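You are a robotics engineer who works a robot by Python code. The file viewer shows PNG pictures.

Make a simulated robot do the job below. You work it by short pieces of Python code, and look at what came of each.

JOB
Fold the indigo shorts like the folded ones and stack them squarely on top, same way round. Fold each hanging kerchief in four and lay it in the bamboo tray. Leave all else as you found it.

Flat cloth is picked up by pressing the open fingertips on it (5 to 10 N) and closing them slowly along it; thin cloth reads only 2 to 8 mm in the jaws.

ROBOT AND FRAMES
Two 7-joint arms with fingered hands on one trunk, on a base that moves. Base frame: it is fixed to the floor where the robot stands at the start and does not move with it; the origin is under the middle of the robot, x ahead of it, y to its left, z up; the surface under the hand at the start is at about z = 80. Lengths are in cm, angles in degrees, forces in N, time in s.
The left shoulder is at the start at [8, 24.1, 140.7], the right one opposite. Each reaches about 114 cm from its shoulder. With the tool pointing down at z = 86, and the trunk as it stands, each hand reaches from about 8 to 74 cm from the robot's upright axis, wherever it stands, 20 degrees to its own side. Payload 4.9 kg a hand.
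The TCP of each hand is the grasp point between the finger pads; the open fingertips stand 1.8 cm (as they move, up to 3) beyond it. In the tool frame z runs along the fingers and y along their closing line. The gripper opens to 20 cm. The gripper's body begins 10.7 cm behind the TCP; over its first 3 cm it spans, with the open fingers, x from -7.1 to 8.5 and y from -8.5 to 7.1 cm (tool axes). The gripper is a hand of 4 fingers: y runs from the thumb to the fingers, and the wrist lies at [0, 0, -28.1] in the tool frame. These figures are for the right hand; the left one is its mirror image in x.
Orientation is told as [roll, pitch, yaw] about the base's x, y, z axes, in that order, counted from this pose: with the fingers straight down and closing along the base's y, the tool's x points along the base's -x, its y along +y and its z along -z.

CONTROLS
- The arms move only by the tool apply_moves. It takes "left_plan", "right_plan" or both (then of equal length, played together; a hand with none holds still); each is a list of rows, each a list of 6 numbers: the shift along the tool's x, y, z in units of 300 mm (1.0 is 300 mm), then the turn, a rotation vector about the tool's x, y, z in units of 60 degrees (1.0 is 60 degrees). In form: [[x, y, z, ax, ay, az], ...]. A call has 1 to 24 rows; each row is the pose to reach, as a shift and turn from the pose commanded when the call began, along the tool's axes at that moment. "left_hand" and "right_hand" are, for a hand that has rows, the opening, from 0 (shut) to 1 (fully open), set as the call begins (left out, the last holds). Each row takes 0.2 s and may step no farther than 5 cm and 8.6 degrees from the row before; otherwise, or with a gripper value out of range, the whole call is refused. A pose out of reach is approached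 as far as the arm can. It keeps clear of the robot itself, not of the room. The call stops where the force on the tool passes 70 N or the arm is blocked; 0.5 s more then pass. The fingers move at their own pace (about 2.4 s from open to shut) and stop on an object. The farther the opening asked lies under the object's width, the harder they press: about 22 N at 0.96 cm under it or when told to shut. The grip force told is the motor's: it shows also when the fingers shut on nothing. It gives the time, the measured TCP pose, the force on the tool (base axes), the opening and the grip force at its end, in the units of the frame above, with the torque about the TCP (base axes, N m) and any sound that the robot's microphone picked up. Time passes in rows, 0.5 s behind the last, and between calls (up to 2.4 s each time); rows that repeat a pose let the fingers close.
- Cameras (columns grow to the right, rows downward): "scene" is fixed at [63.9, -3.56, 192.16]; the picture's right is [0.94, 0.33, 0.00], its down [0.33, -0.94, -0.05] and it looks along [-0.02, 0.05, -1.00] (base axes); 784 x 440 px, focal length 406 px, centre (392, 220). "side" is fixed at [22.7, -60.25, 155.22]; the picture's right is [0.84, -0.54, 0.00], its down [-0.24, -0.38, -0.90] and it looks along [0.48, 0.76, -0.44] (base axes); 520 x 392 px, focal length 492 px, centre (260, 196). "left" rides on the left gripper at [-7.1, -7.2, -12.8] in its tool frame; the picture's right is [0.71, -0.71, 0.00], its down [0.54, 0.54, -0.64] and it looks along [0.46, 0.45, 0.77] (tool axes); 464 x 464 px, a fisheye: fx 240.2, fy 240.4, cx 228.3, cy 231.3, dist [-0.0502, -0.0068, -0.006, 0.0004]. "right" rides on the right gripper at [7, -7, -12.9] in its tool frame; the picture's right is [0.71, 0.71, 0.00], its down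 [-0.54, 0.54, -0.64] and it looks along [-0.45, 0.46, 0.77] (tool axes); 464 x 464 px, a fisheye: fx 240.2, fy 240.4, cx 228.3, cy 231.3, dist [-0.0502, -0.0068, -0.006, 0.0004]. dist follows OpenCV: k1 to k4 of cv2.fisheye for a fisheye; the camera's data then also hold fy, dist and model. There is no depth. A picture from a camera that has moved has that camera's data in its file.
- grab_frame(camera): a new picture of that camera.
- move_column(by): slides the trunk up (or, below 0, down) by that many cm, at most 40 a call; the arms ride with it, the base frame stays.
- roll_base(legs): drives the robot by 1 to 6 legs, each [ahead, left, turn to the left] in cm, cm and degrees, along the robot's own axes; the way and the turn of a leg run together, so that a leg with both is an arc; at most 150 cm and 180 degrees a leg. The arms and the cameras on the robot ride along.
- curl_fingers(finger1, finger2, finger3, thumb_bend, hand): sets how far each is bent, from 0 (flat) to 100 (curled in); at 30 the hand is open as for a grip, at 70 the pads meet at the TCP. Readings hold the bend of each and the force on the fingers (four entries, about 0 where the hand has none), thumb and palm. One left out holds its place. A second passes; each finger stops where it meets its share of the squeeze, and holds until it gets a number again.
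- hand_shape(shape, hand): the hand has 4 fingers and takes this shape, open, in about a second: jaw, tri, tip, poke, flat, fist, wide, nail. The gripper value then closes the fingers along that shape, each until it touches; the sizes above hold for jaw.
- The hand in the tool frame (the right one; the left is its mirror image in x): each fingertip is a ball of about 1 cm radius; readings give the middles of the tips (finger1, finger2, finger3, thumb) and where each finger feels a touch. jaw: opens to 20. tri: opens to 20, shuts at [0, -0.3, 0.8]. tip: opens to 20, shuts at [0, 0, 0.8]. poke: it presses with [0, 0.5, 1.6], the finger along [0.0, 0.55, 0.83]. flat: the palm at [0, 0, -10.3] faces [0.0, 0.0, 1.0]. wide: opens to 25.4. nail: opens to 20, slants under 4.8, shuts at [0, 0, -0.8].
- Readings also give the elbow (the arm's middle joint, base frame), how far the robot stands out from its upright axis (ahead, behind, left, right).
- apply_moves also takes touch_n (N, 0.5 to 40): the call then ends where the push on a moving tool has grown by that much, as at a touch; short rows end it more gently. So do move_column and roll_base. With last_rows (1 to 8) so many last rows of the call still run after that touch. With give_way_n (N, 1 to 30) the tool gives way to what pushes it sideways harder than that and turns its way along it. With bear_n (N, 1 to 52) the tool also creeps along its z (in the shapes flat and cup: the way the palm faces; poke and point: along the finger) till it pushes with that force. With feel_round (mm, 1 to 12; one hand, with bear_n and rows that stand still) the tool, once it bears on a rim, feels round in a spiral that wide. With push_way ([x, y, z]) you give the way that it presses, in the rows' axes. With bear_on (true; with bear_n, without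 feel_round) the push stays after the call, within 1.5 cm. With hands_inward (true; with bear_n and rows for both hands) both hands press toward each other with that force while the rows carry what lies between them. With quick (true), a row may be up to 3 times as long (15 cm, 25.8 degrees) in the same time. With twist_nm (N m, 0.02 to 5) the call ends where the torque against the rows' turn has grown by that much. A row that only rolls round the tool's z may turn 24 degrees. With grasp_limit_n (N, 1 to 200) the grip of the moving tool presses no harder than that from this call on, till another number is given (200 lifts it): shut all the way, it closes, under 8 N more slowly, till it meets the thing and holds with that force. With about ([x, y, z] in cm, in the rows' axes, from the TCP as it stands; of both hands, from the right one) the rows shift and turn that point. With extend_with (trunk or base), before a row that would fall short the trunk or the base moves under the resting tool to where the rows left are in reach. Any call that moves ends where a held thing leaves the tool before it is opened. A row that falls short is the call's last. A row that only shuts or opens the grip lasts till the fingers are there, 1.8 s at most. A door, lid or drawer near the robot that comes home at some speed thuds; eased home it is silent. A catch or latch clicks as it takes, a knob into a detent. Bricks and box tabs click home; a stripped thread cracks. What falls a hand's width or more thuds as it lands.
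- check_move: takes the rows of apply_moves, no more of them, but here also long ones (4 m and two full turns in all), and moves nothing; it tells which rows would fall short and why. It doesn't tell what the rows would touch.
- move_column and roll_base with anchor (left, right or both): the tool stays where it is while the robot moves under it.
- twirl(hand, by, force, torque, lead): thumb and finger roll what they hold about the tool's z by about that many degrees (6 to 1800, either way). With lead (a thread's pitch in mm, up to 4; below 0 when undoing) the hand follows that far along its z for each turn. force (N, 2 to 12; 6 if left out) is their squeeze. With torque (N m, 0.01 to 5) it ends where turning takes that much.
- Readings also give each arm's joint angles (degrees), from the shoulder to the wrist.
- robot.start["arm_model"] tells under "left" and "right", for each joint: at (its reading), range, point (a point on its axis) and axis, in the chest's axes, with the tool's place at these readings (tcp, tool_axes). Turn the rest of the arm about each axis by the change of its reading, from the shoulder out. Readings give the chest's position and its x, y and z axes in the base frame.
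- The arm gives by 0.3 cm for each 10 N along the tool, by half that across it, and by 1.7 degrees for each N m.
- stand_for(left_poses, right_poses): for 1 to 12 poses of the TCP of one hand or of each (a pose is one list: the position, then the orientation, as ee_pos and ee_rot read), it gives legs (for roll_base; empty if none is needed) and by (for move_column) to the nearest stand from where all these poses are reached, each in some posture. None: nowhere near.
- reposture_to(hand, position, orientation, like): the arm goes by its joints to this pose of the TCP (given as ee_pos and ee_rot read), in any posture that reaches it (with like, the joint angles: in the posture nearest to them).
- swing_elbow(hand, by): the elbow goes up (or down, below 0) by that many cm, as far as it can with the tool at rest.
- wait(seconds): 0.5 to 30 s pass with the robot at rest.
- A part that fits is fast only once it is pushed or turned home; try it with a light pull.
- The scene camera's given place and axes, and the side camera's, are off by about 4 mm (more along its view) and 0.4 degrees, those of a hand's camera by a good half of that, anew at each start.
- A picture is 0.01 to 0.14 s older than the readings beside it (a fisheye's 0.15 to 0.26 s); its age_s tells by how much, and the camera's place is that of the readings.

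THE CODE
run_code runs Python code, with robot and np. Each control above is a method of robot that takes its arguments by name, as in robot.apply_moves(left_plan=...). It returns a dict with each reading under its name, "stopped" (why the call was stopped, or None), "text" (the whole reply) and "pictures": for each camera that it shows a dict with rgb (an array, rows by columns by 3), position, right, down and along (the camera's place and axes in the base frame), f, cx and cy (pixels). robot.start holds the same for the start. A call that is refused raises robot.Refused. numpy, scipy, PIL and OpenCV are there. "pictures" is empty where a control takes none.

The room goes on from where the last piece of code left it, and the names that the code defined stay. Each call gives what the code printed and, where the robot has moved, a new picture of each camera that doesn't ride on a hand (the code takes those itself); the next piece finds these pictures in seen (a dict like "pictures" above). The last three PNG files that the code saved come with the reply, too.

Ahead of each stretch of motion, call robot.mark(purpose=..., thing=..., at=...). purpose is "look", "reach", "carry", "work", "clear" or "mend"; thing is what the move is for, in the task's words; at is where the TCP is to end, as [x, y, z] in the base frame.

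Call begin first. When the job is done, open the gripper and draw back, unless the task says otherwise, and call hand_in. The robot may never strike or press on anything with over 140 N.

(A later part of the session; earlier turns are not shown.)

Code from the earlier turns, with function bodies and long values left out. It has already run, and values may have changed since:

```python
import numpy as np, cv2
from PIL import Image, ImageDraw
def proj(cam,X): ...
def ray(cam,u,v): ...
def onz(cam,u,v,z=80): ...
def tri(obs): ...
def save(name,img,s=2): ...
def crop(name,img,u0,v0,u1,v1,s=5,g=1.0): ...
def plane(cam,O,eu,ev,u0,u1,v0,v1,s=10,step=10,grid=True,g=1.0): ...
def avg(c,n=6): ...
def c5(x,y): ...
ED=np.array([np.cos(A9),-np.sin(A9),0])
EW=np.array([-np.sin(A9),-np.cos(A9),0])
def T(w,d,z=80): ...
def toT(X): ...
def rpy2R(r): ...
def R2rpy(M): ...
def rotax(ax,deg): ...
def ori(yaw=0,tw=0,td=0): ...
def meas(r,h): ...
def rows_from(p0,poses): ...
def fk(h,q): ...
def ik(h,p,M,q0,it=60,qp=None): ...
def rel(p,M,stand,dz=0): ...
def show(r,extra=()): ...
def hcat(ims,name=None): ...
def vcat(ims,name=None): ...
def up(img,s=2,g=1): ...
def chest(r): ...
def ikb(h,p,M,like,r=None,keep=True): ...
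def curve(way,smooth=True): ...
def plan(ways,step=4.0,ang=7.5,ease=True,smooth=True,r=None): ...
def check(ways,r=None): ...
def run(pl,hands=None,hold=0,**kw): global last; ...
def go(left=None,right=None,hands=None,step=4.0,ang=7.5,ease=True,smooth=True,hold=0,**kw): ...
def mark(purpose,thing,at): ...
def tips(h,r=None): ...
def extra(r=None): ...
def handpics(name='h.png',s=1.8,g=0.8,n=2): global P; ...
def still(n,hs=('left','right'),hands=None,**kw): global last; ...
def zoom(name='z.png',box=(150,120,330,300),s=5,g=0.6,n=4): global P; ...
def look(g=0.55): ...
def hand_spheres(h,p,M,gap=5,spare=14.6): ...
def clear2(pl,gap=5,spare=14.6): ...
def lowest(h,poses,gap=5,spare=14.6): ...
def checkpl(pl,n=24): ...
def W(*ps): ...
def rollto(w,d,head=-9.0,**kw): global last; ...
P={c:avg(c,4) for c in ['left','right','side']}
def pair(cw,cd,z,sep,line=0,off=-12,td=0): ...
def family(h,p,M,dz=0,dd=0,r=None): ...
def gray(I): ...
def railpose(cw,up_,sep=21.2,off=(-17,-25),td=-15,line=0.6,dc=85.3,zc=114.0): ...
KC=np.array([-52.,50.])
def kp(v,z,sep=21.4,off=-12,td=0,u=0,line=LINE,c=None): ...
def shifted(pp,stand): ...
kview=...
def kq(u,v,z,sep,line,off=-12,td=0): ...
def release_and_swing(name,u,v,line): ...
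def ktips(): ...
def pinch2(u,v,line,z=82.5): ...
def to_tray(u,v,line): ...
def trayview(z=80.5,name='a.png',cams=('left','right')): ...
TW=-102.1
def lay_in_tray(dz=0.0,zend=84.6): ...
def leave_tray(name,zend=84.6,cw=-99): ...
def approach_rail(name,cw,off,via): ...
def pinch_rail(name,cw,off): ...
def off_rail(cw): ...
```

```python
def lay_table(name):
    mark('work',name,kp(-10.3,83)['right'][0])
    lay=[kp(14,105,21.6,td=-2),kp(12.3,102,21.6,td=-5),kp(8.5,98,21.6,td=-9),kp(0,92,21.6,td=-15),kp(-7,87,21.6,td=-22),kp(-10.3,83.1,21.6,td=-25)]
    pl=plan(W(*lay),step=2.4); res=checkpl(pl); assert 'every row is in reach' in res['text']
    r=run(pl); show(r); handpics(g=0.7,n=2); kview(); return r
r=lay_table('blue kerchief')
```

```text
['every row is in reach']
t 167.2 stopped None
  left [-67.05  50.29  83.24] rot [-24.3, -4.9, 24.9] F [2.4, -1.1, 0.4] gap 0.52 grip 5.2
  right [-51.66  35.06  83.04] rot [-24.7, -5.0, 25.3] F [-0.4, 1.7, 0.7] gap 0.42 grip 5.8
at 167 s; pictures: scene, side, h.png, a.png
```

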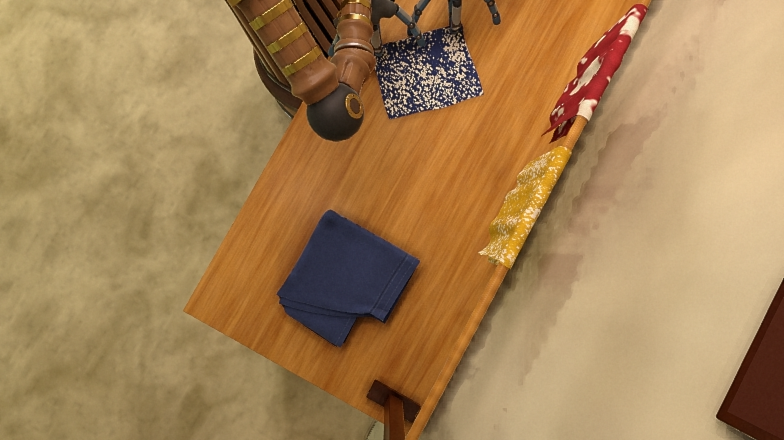

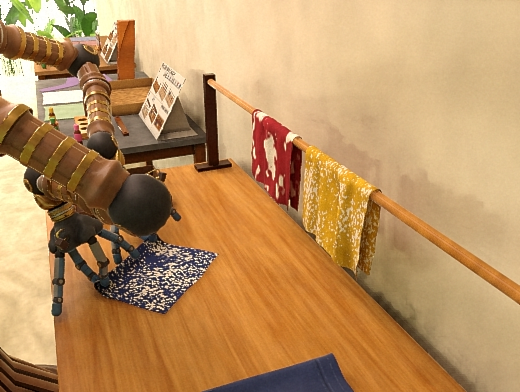

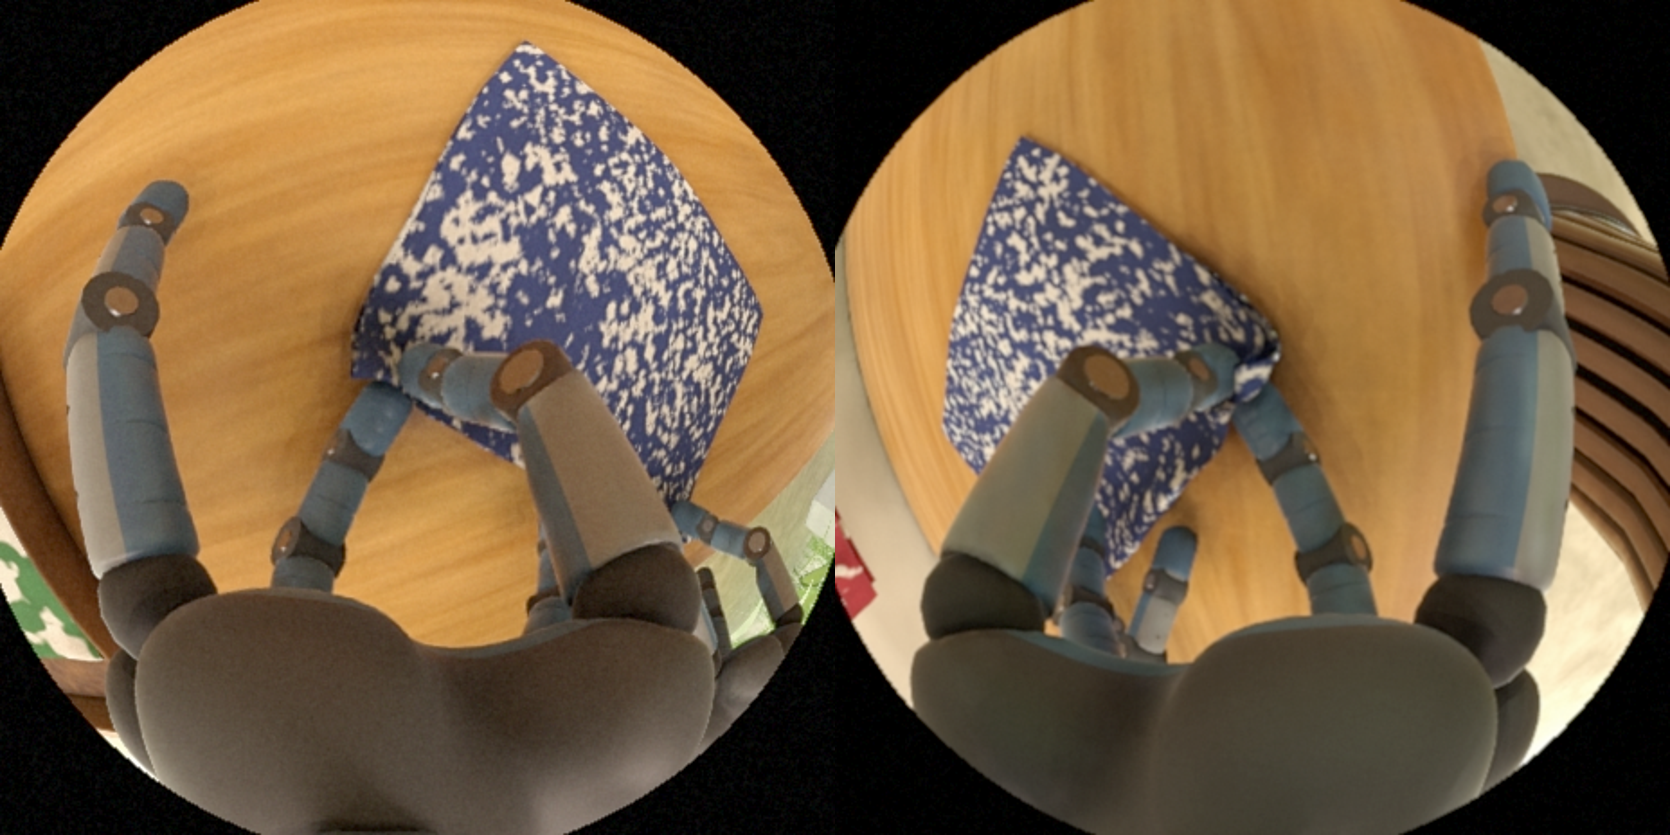

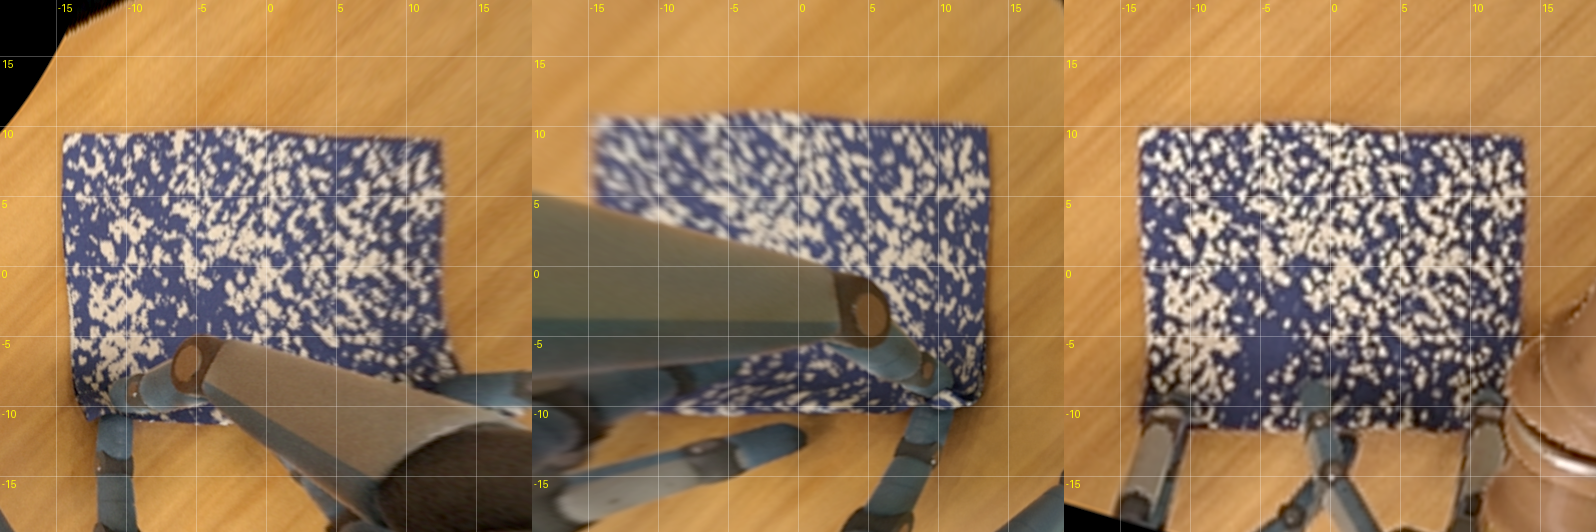

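```python
r=release_and_swing('blue kerchief',-0.8,-0.8,46); show(r)
handpics(g=0.7,n=2); kview(); ktips()
```

```text
['every row is in reach']
0.8 82.7 82.7
t 172.4 stopped None
  left [-59.27  43.55  85.45] rot [0.0, -0.2, 115.4] F [1.8, -1.5, 3.1] gap 3.51 grip 0.1
  right [-46.85  56.47  85.35] rot [0.3, -0.2, 115.0] F [3.4, 5.3, -1.5] gap 3.61 grip 0.2
left [[2.2, -10.2], [-3.3, -9.3]]
right [[1.8, 7.6], [-3.7, 8.8]]
at 172 s; pictures: scene, side, h.png, a.png
```

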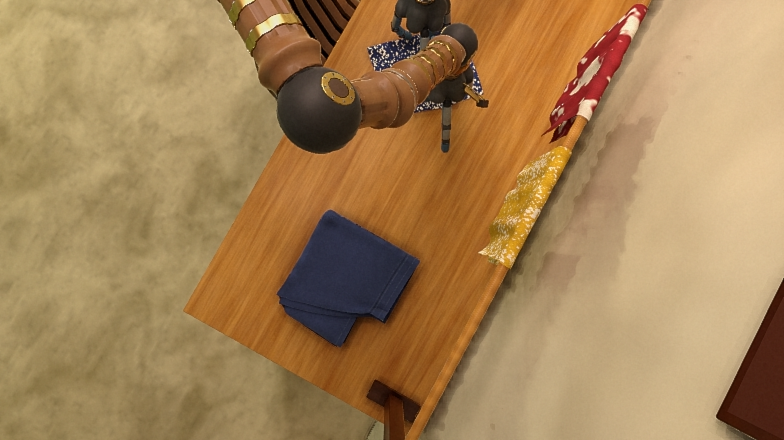

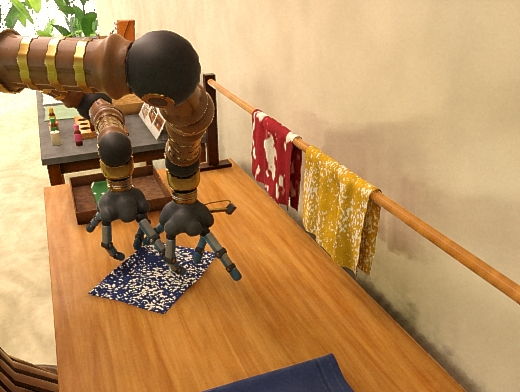

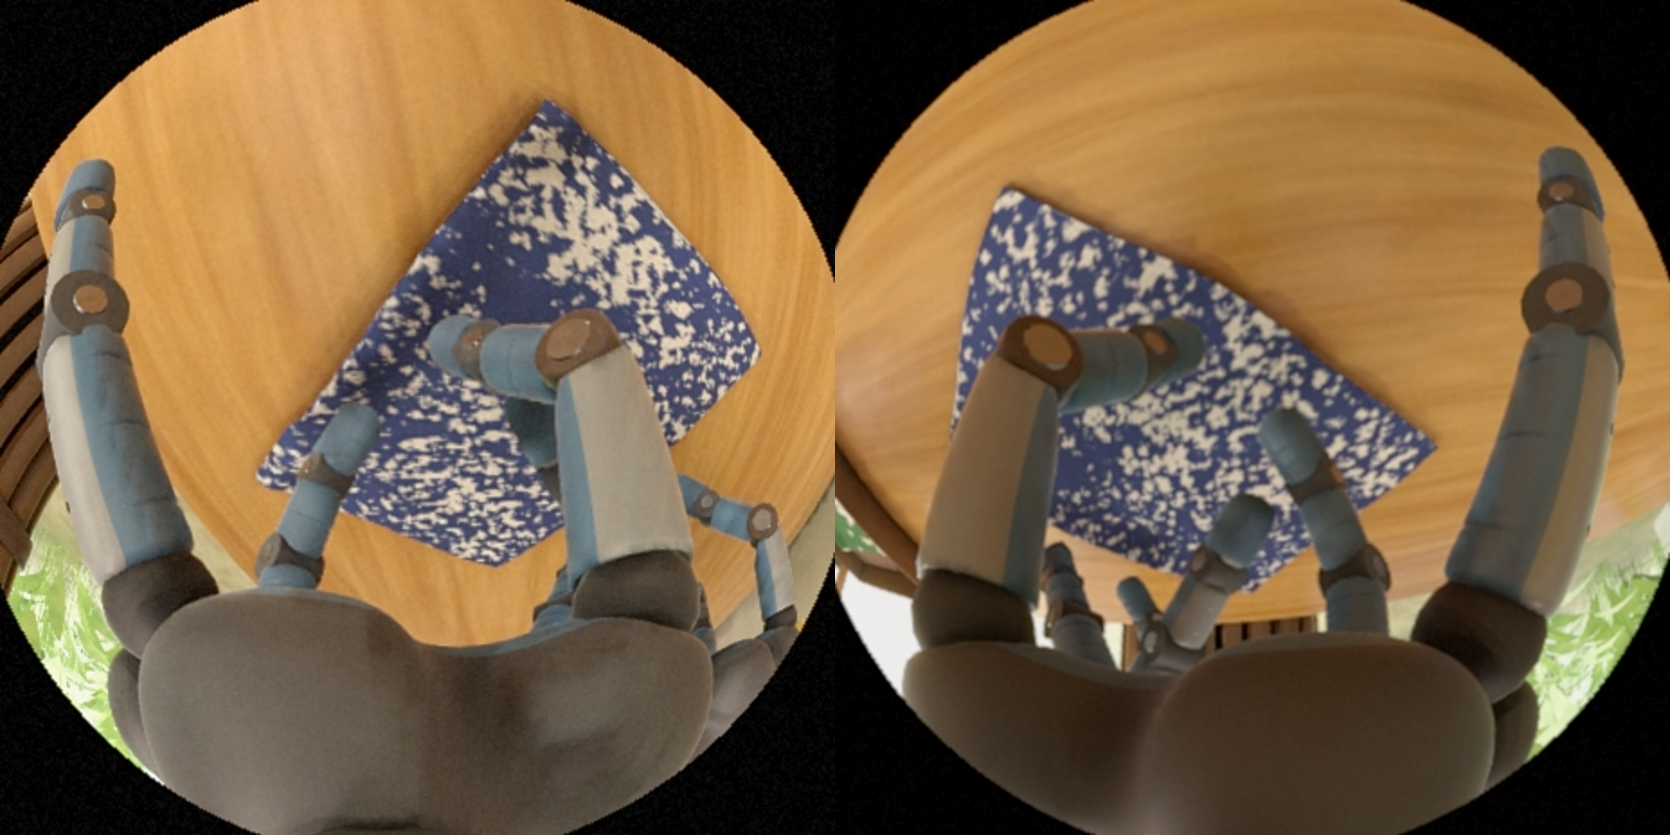

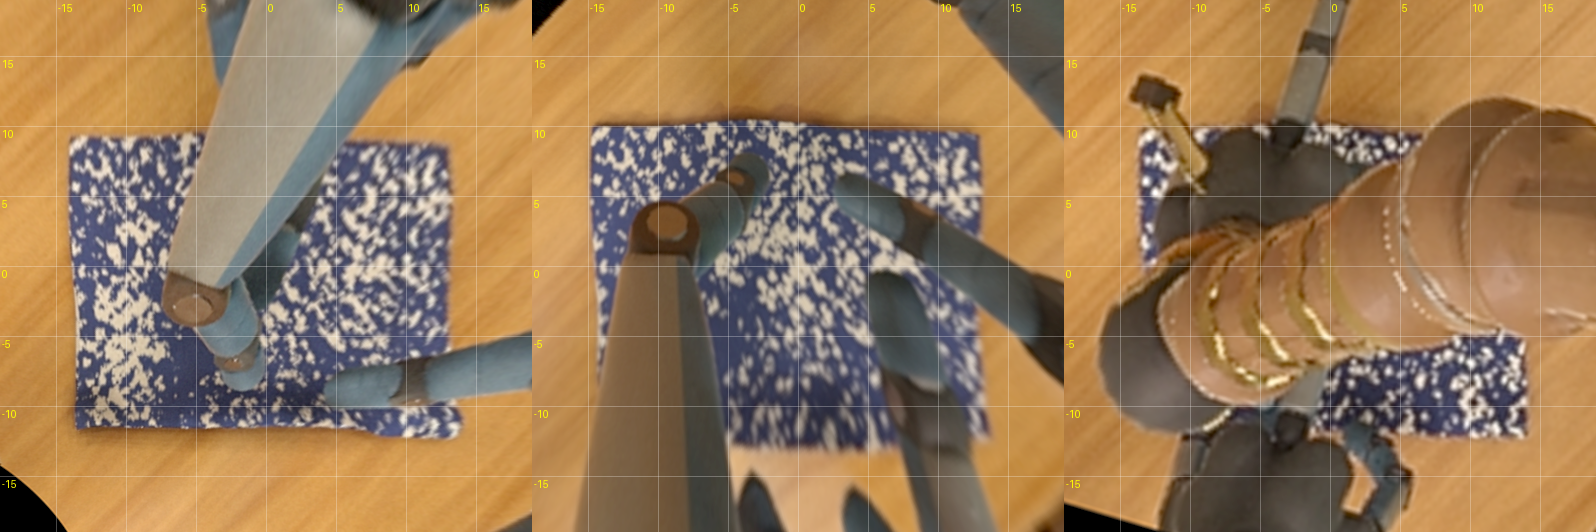

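```python
def pinch2(name,u,v,line):
    r=go(**W(kq(u,v,82.9,18,line),kq(u,v,81.82,18,line)),step=0.9,hold=1); show(r)
    if max(r['left_ee_pos'][2],r['right_ee_pos'][2])>82.3: print('NOT DOWN'); return r
    mark('work',name,kq(u,v,82,18,line)['right'][0])
    r=still(7,hands=dict(left=0,right=0),bear_n=7,grasp_limit_n=10); show(r,['fingertips'])
    mark('carry',name,T(-93,41.4,85))
    r=go(**W(kq(u,v,88,18.2,line)),step=1.5); show(r)
    zoom(box=(90,60,390,360),s=2.7,g=0.7,n=2)
    P['side']=avg('side',2); crop('a.png',P['side']['rgb'],70,190,270,330,6,g=0.7)
    return r
r=pinch2('blue kerchief',-0.85,-1.0,47)
```

```text
t 174.0 stopped None
  left [-59.47  43.27  82.01] rot [0.2, 0.2, 115.9] F [1.8, -1.1, 7.9] gap 3.59 grip 0.1
  right [-47.22  56.47  82.1 ] rot [-0.1, 0.2, 115.8] F [2.7, 3.1, 4.4] gap 3.67 grip 0.1
t 176.1 stopped None
  left [-59.5   43.25  81.98] rot [0.1, 0.2, 115.9] F [1.9, -0.7, 4.2] gap 0.49 grip 10.1
       fingertips [[-13.18, -0.04, -0.26], [0.09, 0.93, 0.69], [13.1, -0.04, -0.11], [-0.06, -0.95, 0.76]]
  right [-47.27  56.51  82.07] rot [-0.2, 0.1, 115.8] F [2.3, 5.5, 3.5] gap 0.42 grip 9.9
       fingertips [[13.39, 0.02, -0.5], [-0.09, 0.97, 0.66], [-13.37, 0.07, -0.39], [-0.01, -1.04, 0.69]]
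t 177.8 stopped None
  left [-59.46  43.25  87.96] rot [0.1, -0.3, 115.9] F [2.9, -2.3, 2.2] gap 0.49 grip 10.3
  right [-47.1   56.49  87.76] rot [-0.2, 0.0, 116.4] F [2.2, 5.8, -2.2] gap 0.39 grip 10.2
at 179 s; pictures: scene, side, z.png, a.png
```

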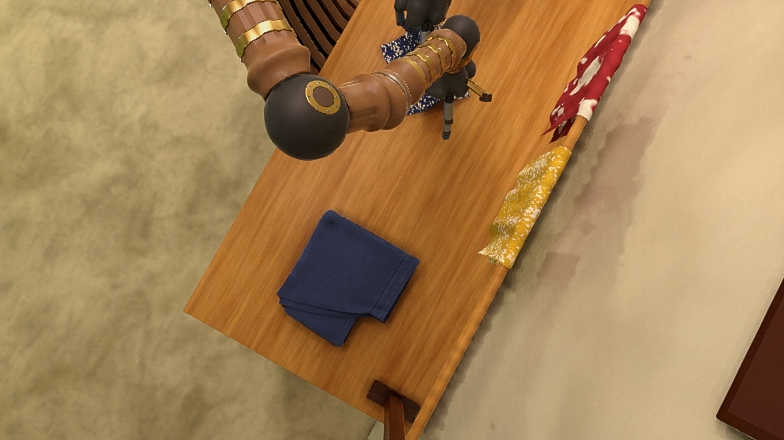

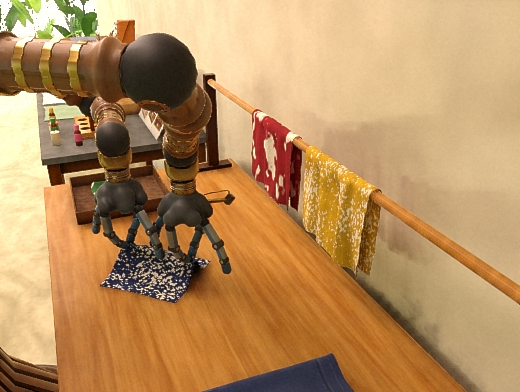

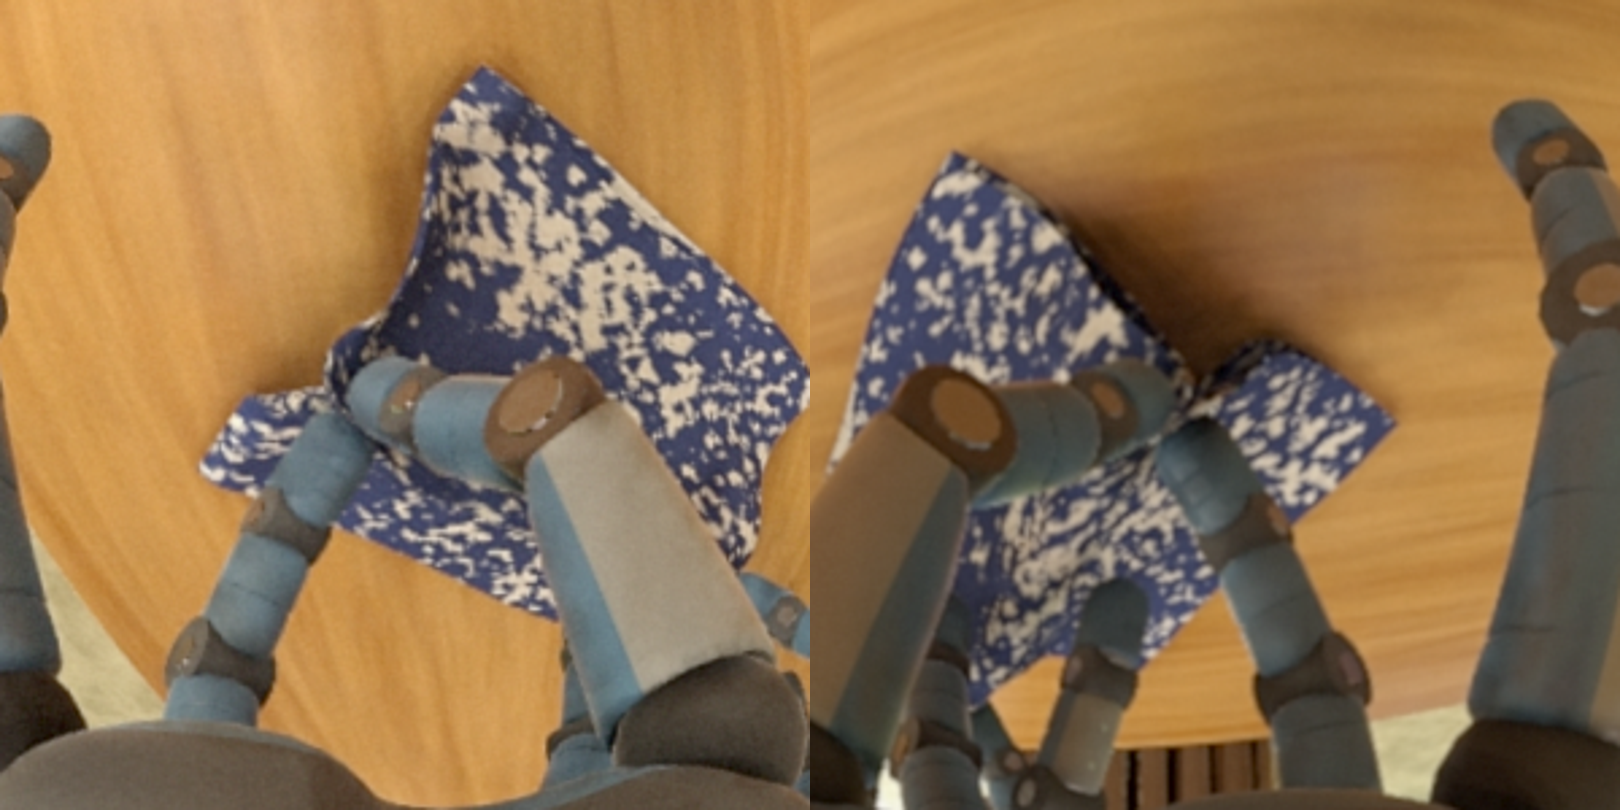

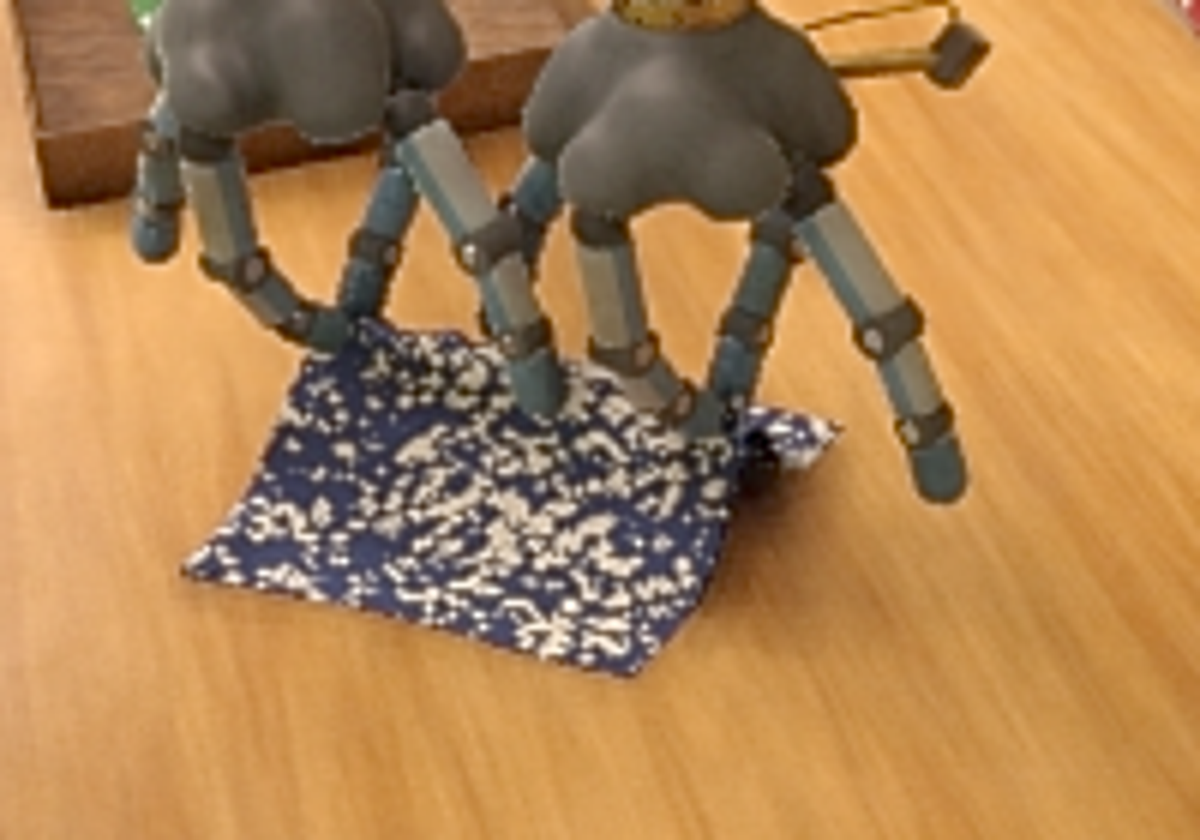

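```python
def into_tray(u,v,line,dz,zend,dd):
    ways=W(kq(u,v,97,18.3,line-3),pair(-62,52,102.5,18.4,34),pair(-85,55.5,102.5,18.4,12),pair(TW,57.6+dd*0.5,99.5+dz*0.5,18.4,0))
    pl=plan(ways,step=3.6); res=checkpl(pl); assert 'every row is in reach' in res['text']
    r=run(pl); show(r); handpics('h0.png',g=0.7,n=1)
    return r
def lay_in_tray(dz,zend,dd):
    ways=W(pair(TW,58+dd*0.5,96.8+dz,18.4,0),pair(TW,56.8+dd*0.7,94.4+dz,18.4,0,-12,-2),pair(TW,51+dd,92+dz,18.4,0,-12,-6),pair(TW,46+dd,89+dz,18.4,0,-12,-10),pair(TW,42.7+dd,(89+dz+zend)/2-0.4,18.4,0,-12,-12),pair(TW,41.4+dd,zend,18.4,0,-12,-12))
    pl=plan(ways,step=1.8); res=checkpl(pl); assert 'every row is in reach' in res['text']
    r=run(pl); show(r); handpics(g=0.7,n=2); trayview(81+dz); return r
r=into_tray(-0.85,-1.0,47,0.5,84.9,0.6)
if not r['stopped'] and min(r['left_gripper_force'],r['right_gripper_force'])>5: r=lay_in_tray(0.5,84.9,0.6)
```

```text
['every row is in reach']
t 183.9 stopped None
  left [-111.48   57.77   99.72] rot [-0.1, 0.1, 68.9] F [0.9, -1.9, 1.8] gap 0.49 grip 10.0
  right [-93.13  58.09  99.57] rot [0.3, 0.7, 68.7] F [1.7, 7.0, -1.3] gap 0.39 grip 9.6
['every row is in reach']
t 188.2 stopped None
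  left [-111.24   42.1    84.91] rot [-11.8, -2.5, 69.4] F [1.5, -3.5, 3.1] gap 0.49 grip 9.7
  right [-92.9   42.04  84.82] rot [-11.7, -2.9, 69.2] F [2.5, 5.4, -0.9] gap 0.36 grip 9.7
at 188 s; pictures: scene, side, h0.png, h.png, a.png
```

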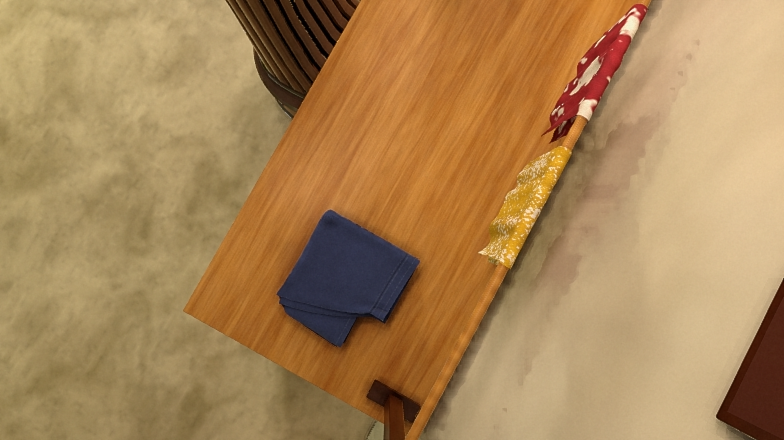

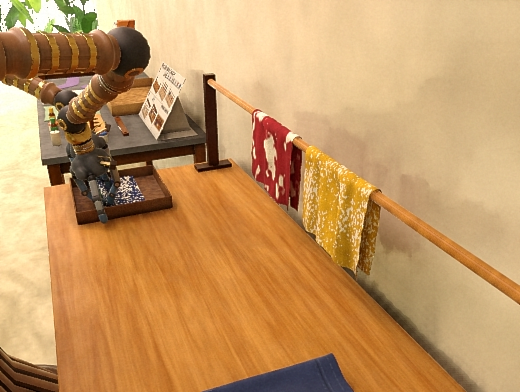

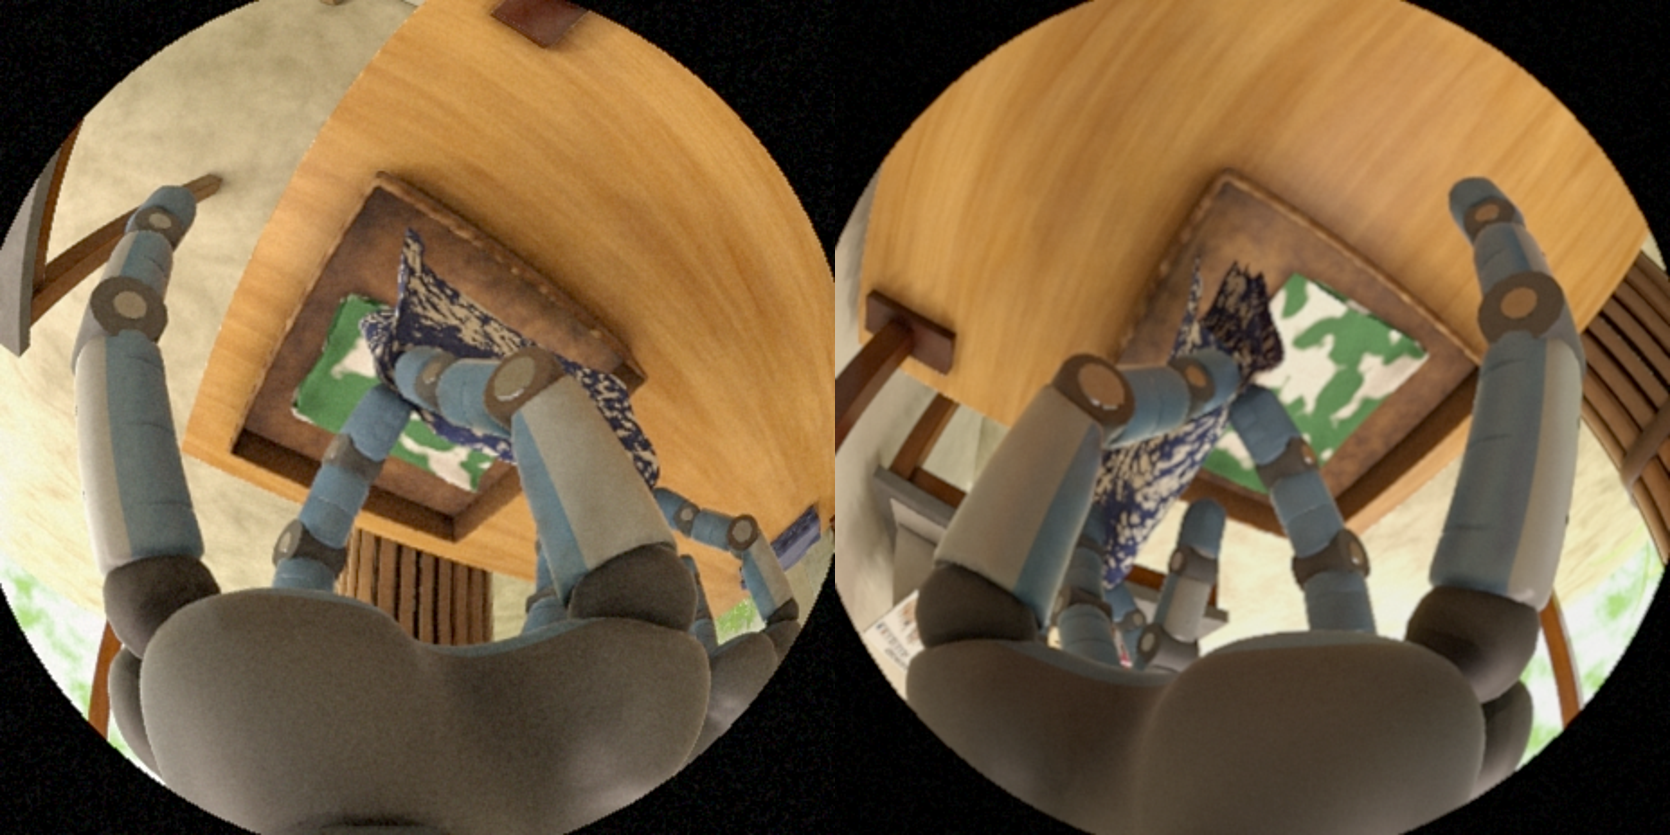

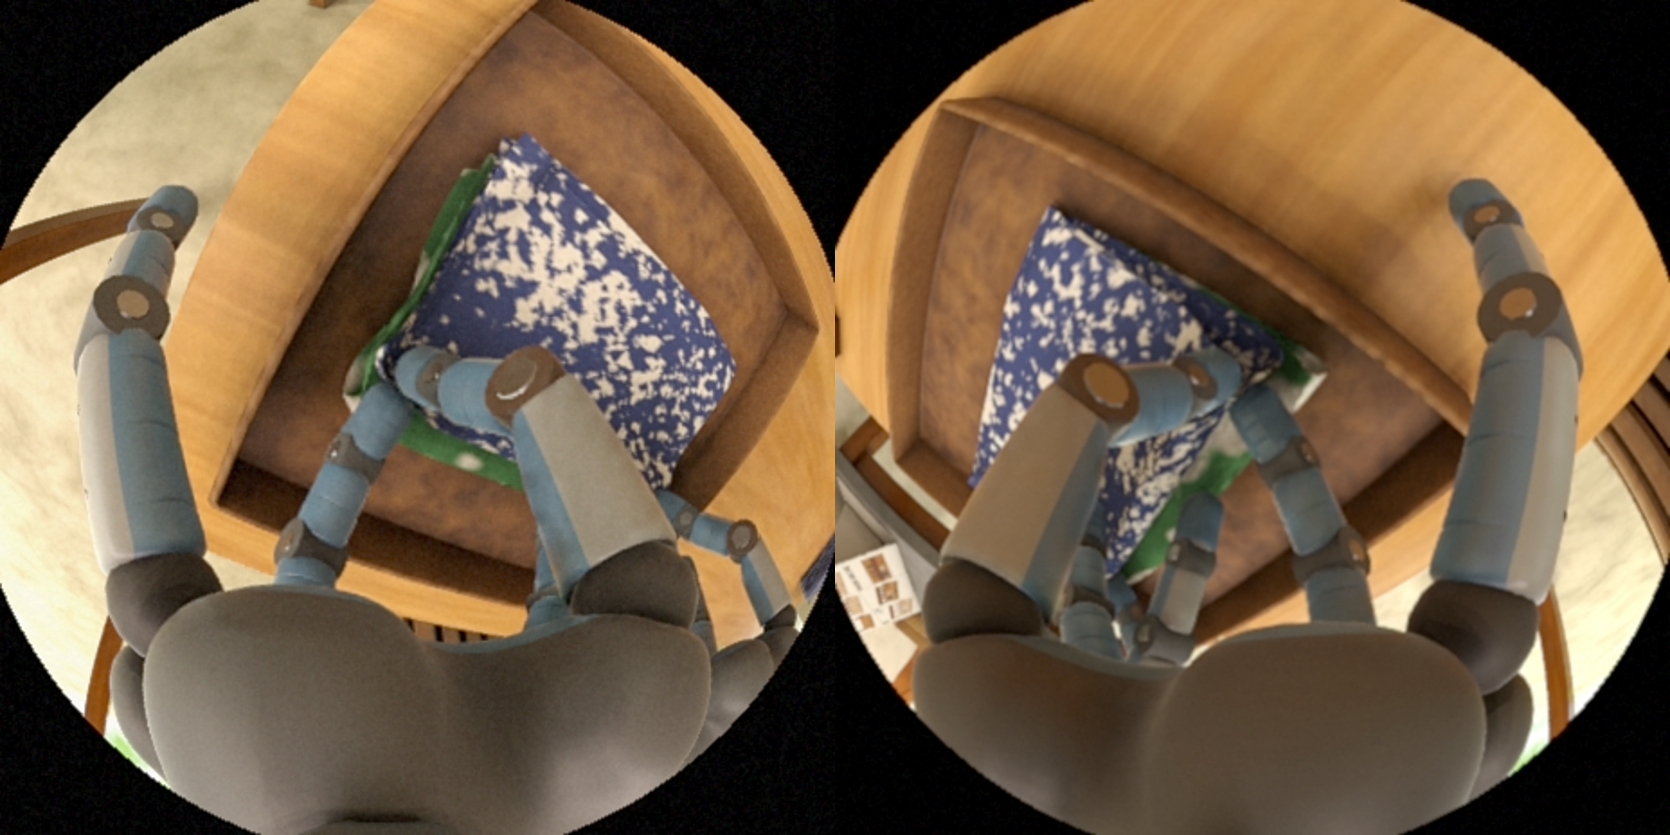

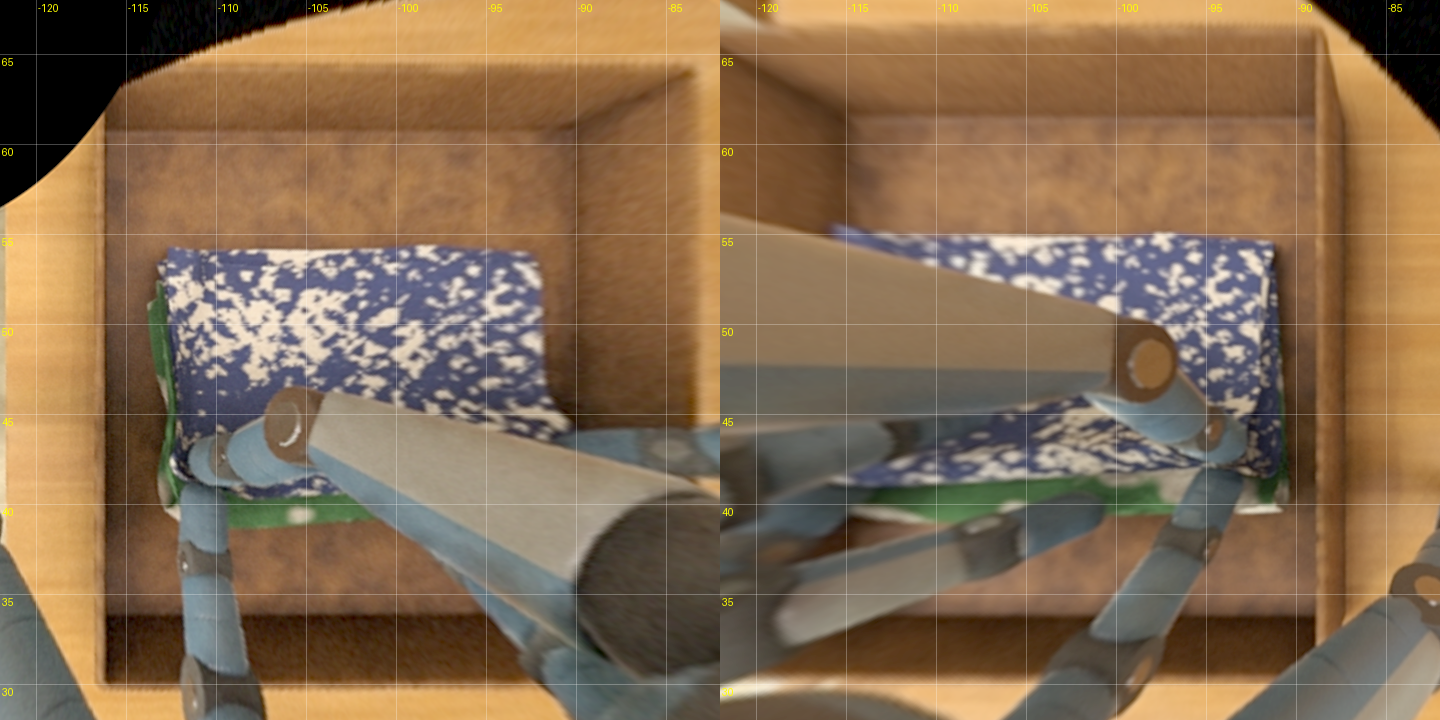

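```python
def leave_tray(name,zend,dd,cw):
    mark('clear',name,T(cw+10,50,103))
    go(**W(pair(TW,41.1+dd,zend+0.3,18.4,0,-12,-12)),hands=dict(left=0.13,right=0.13),hold=1)
    ways=W(pair(TW,41+dd,zend+4,18.4,0,-12,-9),pair(TW+1,43+dd,95,19,0,-13,-6),pair(cw,50,102,20,0,-15,-6))
    pl=plan(ways); res=checkpl(pl); assert 'every row is in reach' in res['text']
    r=run(pl); show(r); handpics(g=0.7,n=2); trayview(81+(zend-84.3)); return r
r=leave_tray('blue kerchief',84.9,0.6,-94)
```

```text
['every row is in reach']
t 192.5 stopped None
  left [-103.91   50.1   102.  ] rot [-5.9, -1.4, 66.3] F [0.3, -0.5, 1.1] gap 2.55 grip 0.0
  right [-83.89  50.22 101.9 ] rot [-5.7, -1.6, 66.6] F [1.9, 4.4, -0.9] gap 2.57 grip 0.0
at 193 s; pictures: scene, side, h.png, a.png
```

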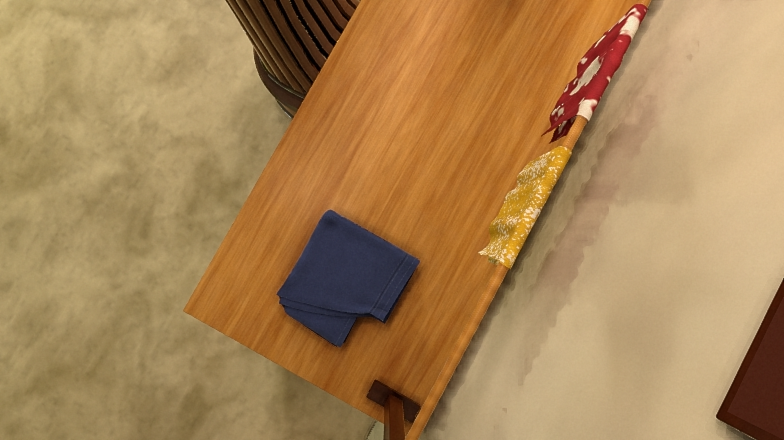

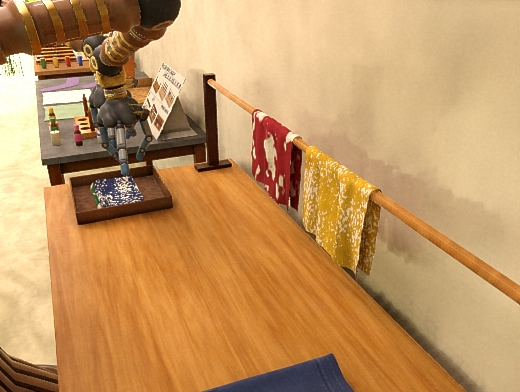

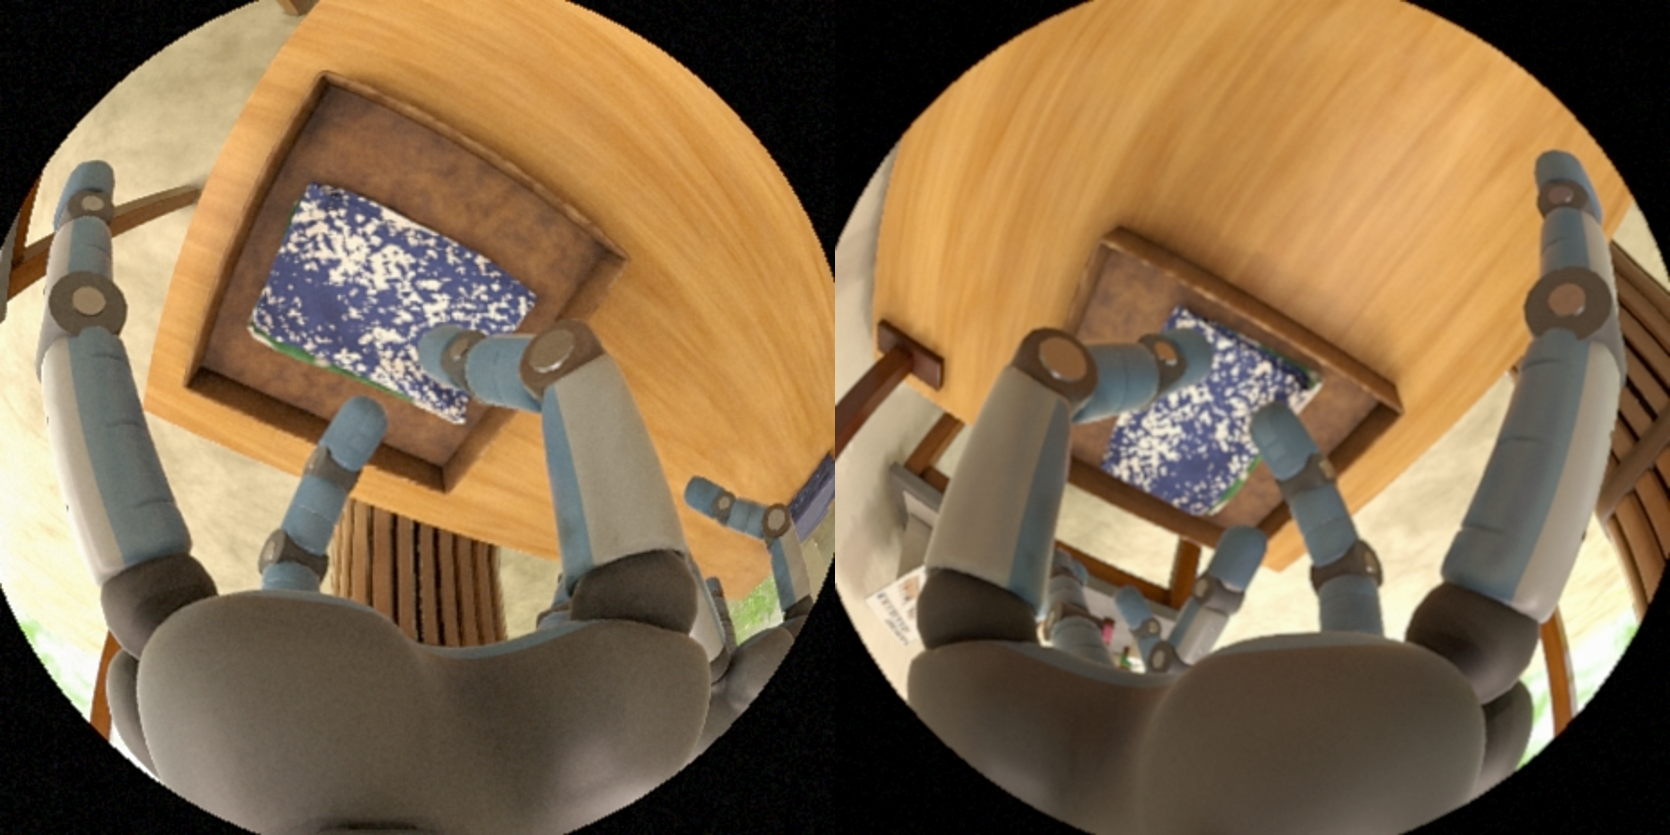

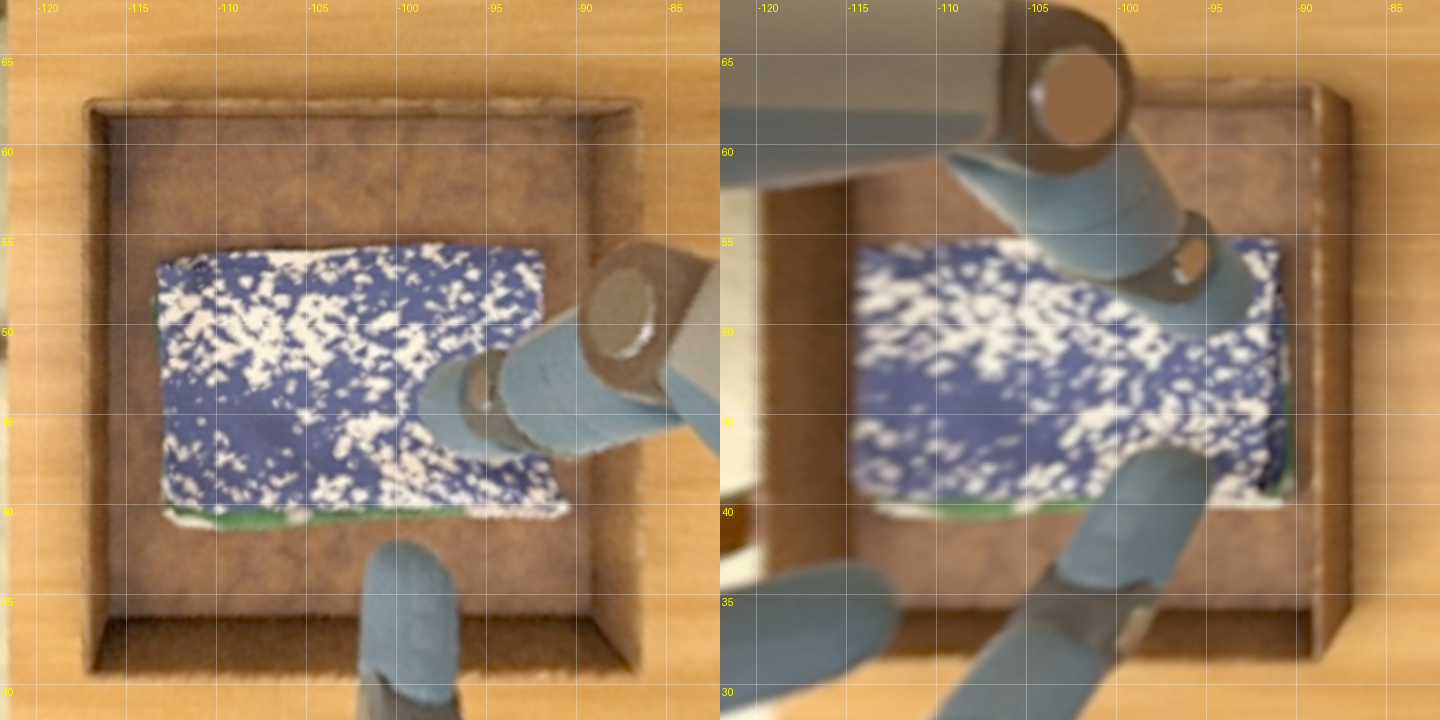

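```python
r=approach_rail('red kerchief',-57.9,(-18,-18),[pair(-78,61,112,20.8,0,-17,-10),pair(-62.5,74,119.7,21.2,0,-18,-14)])
```

```text
['every row is in reach']
2.6
t 196.8 stopped None
  left [-68.42  83.61 119.95] rot [-14.5, -4.7, 63.3] F [0.7, -1.8, 1.4] gap 4.91 grip 0.1
  right [-47.2   83.37 120.01] rot [-14.3, -4.6, 63.1] F [1.0, 3.8, -1.4] gap 4.94 grip 0.0
[array([-72.82,  89.09, 134.75]), array([-37.88,  84.26, 132.95])]
at 197 s; pictures: scene, side, t1.png, t2.png, a.png
```

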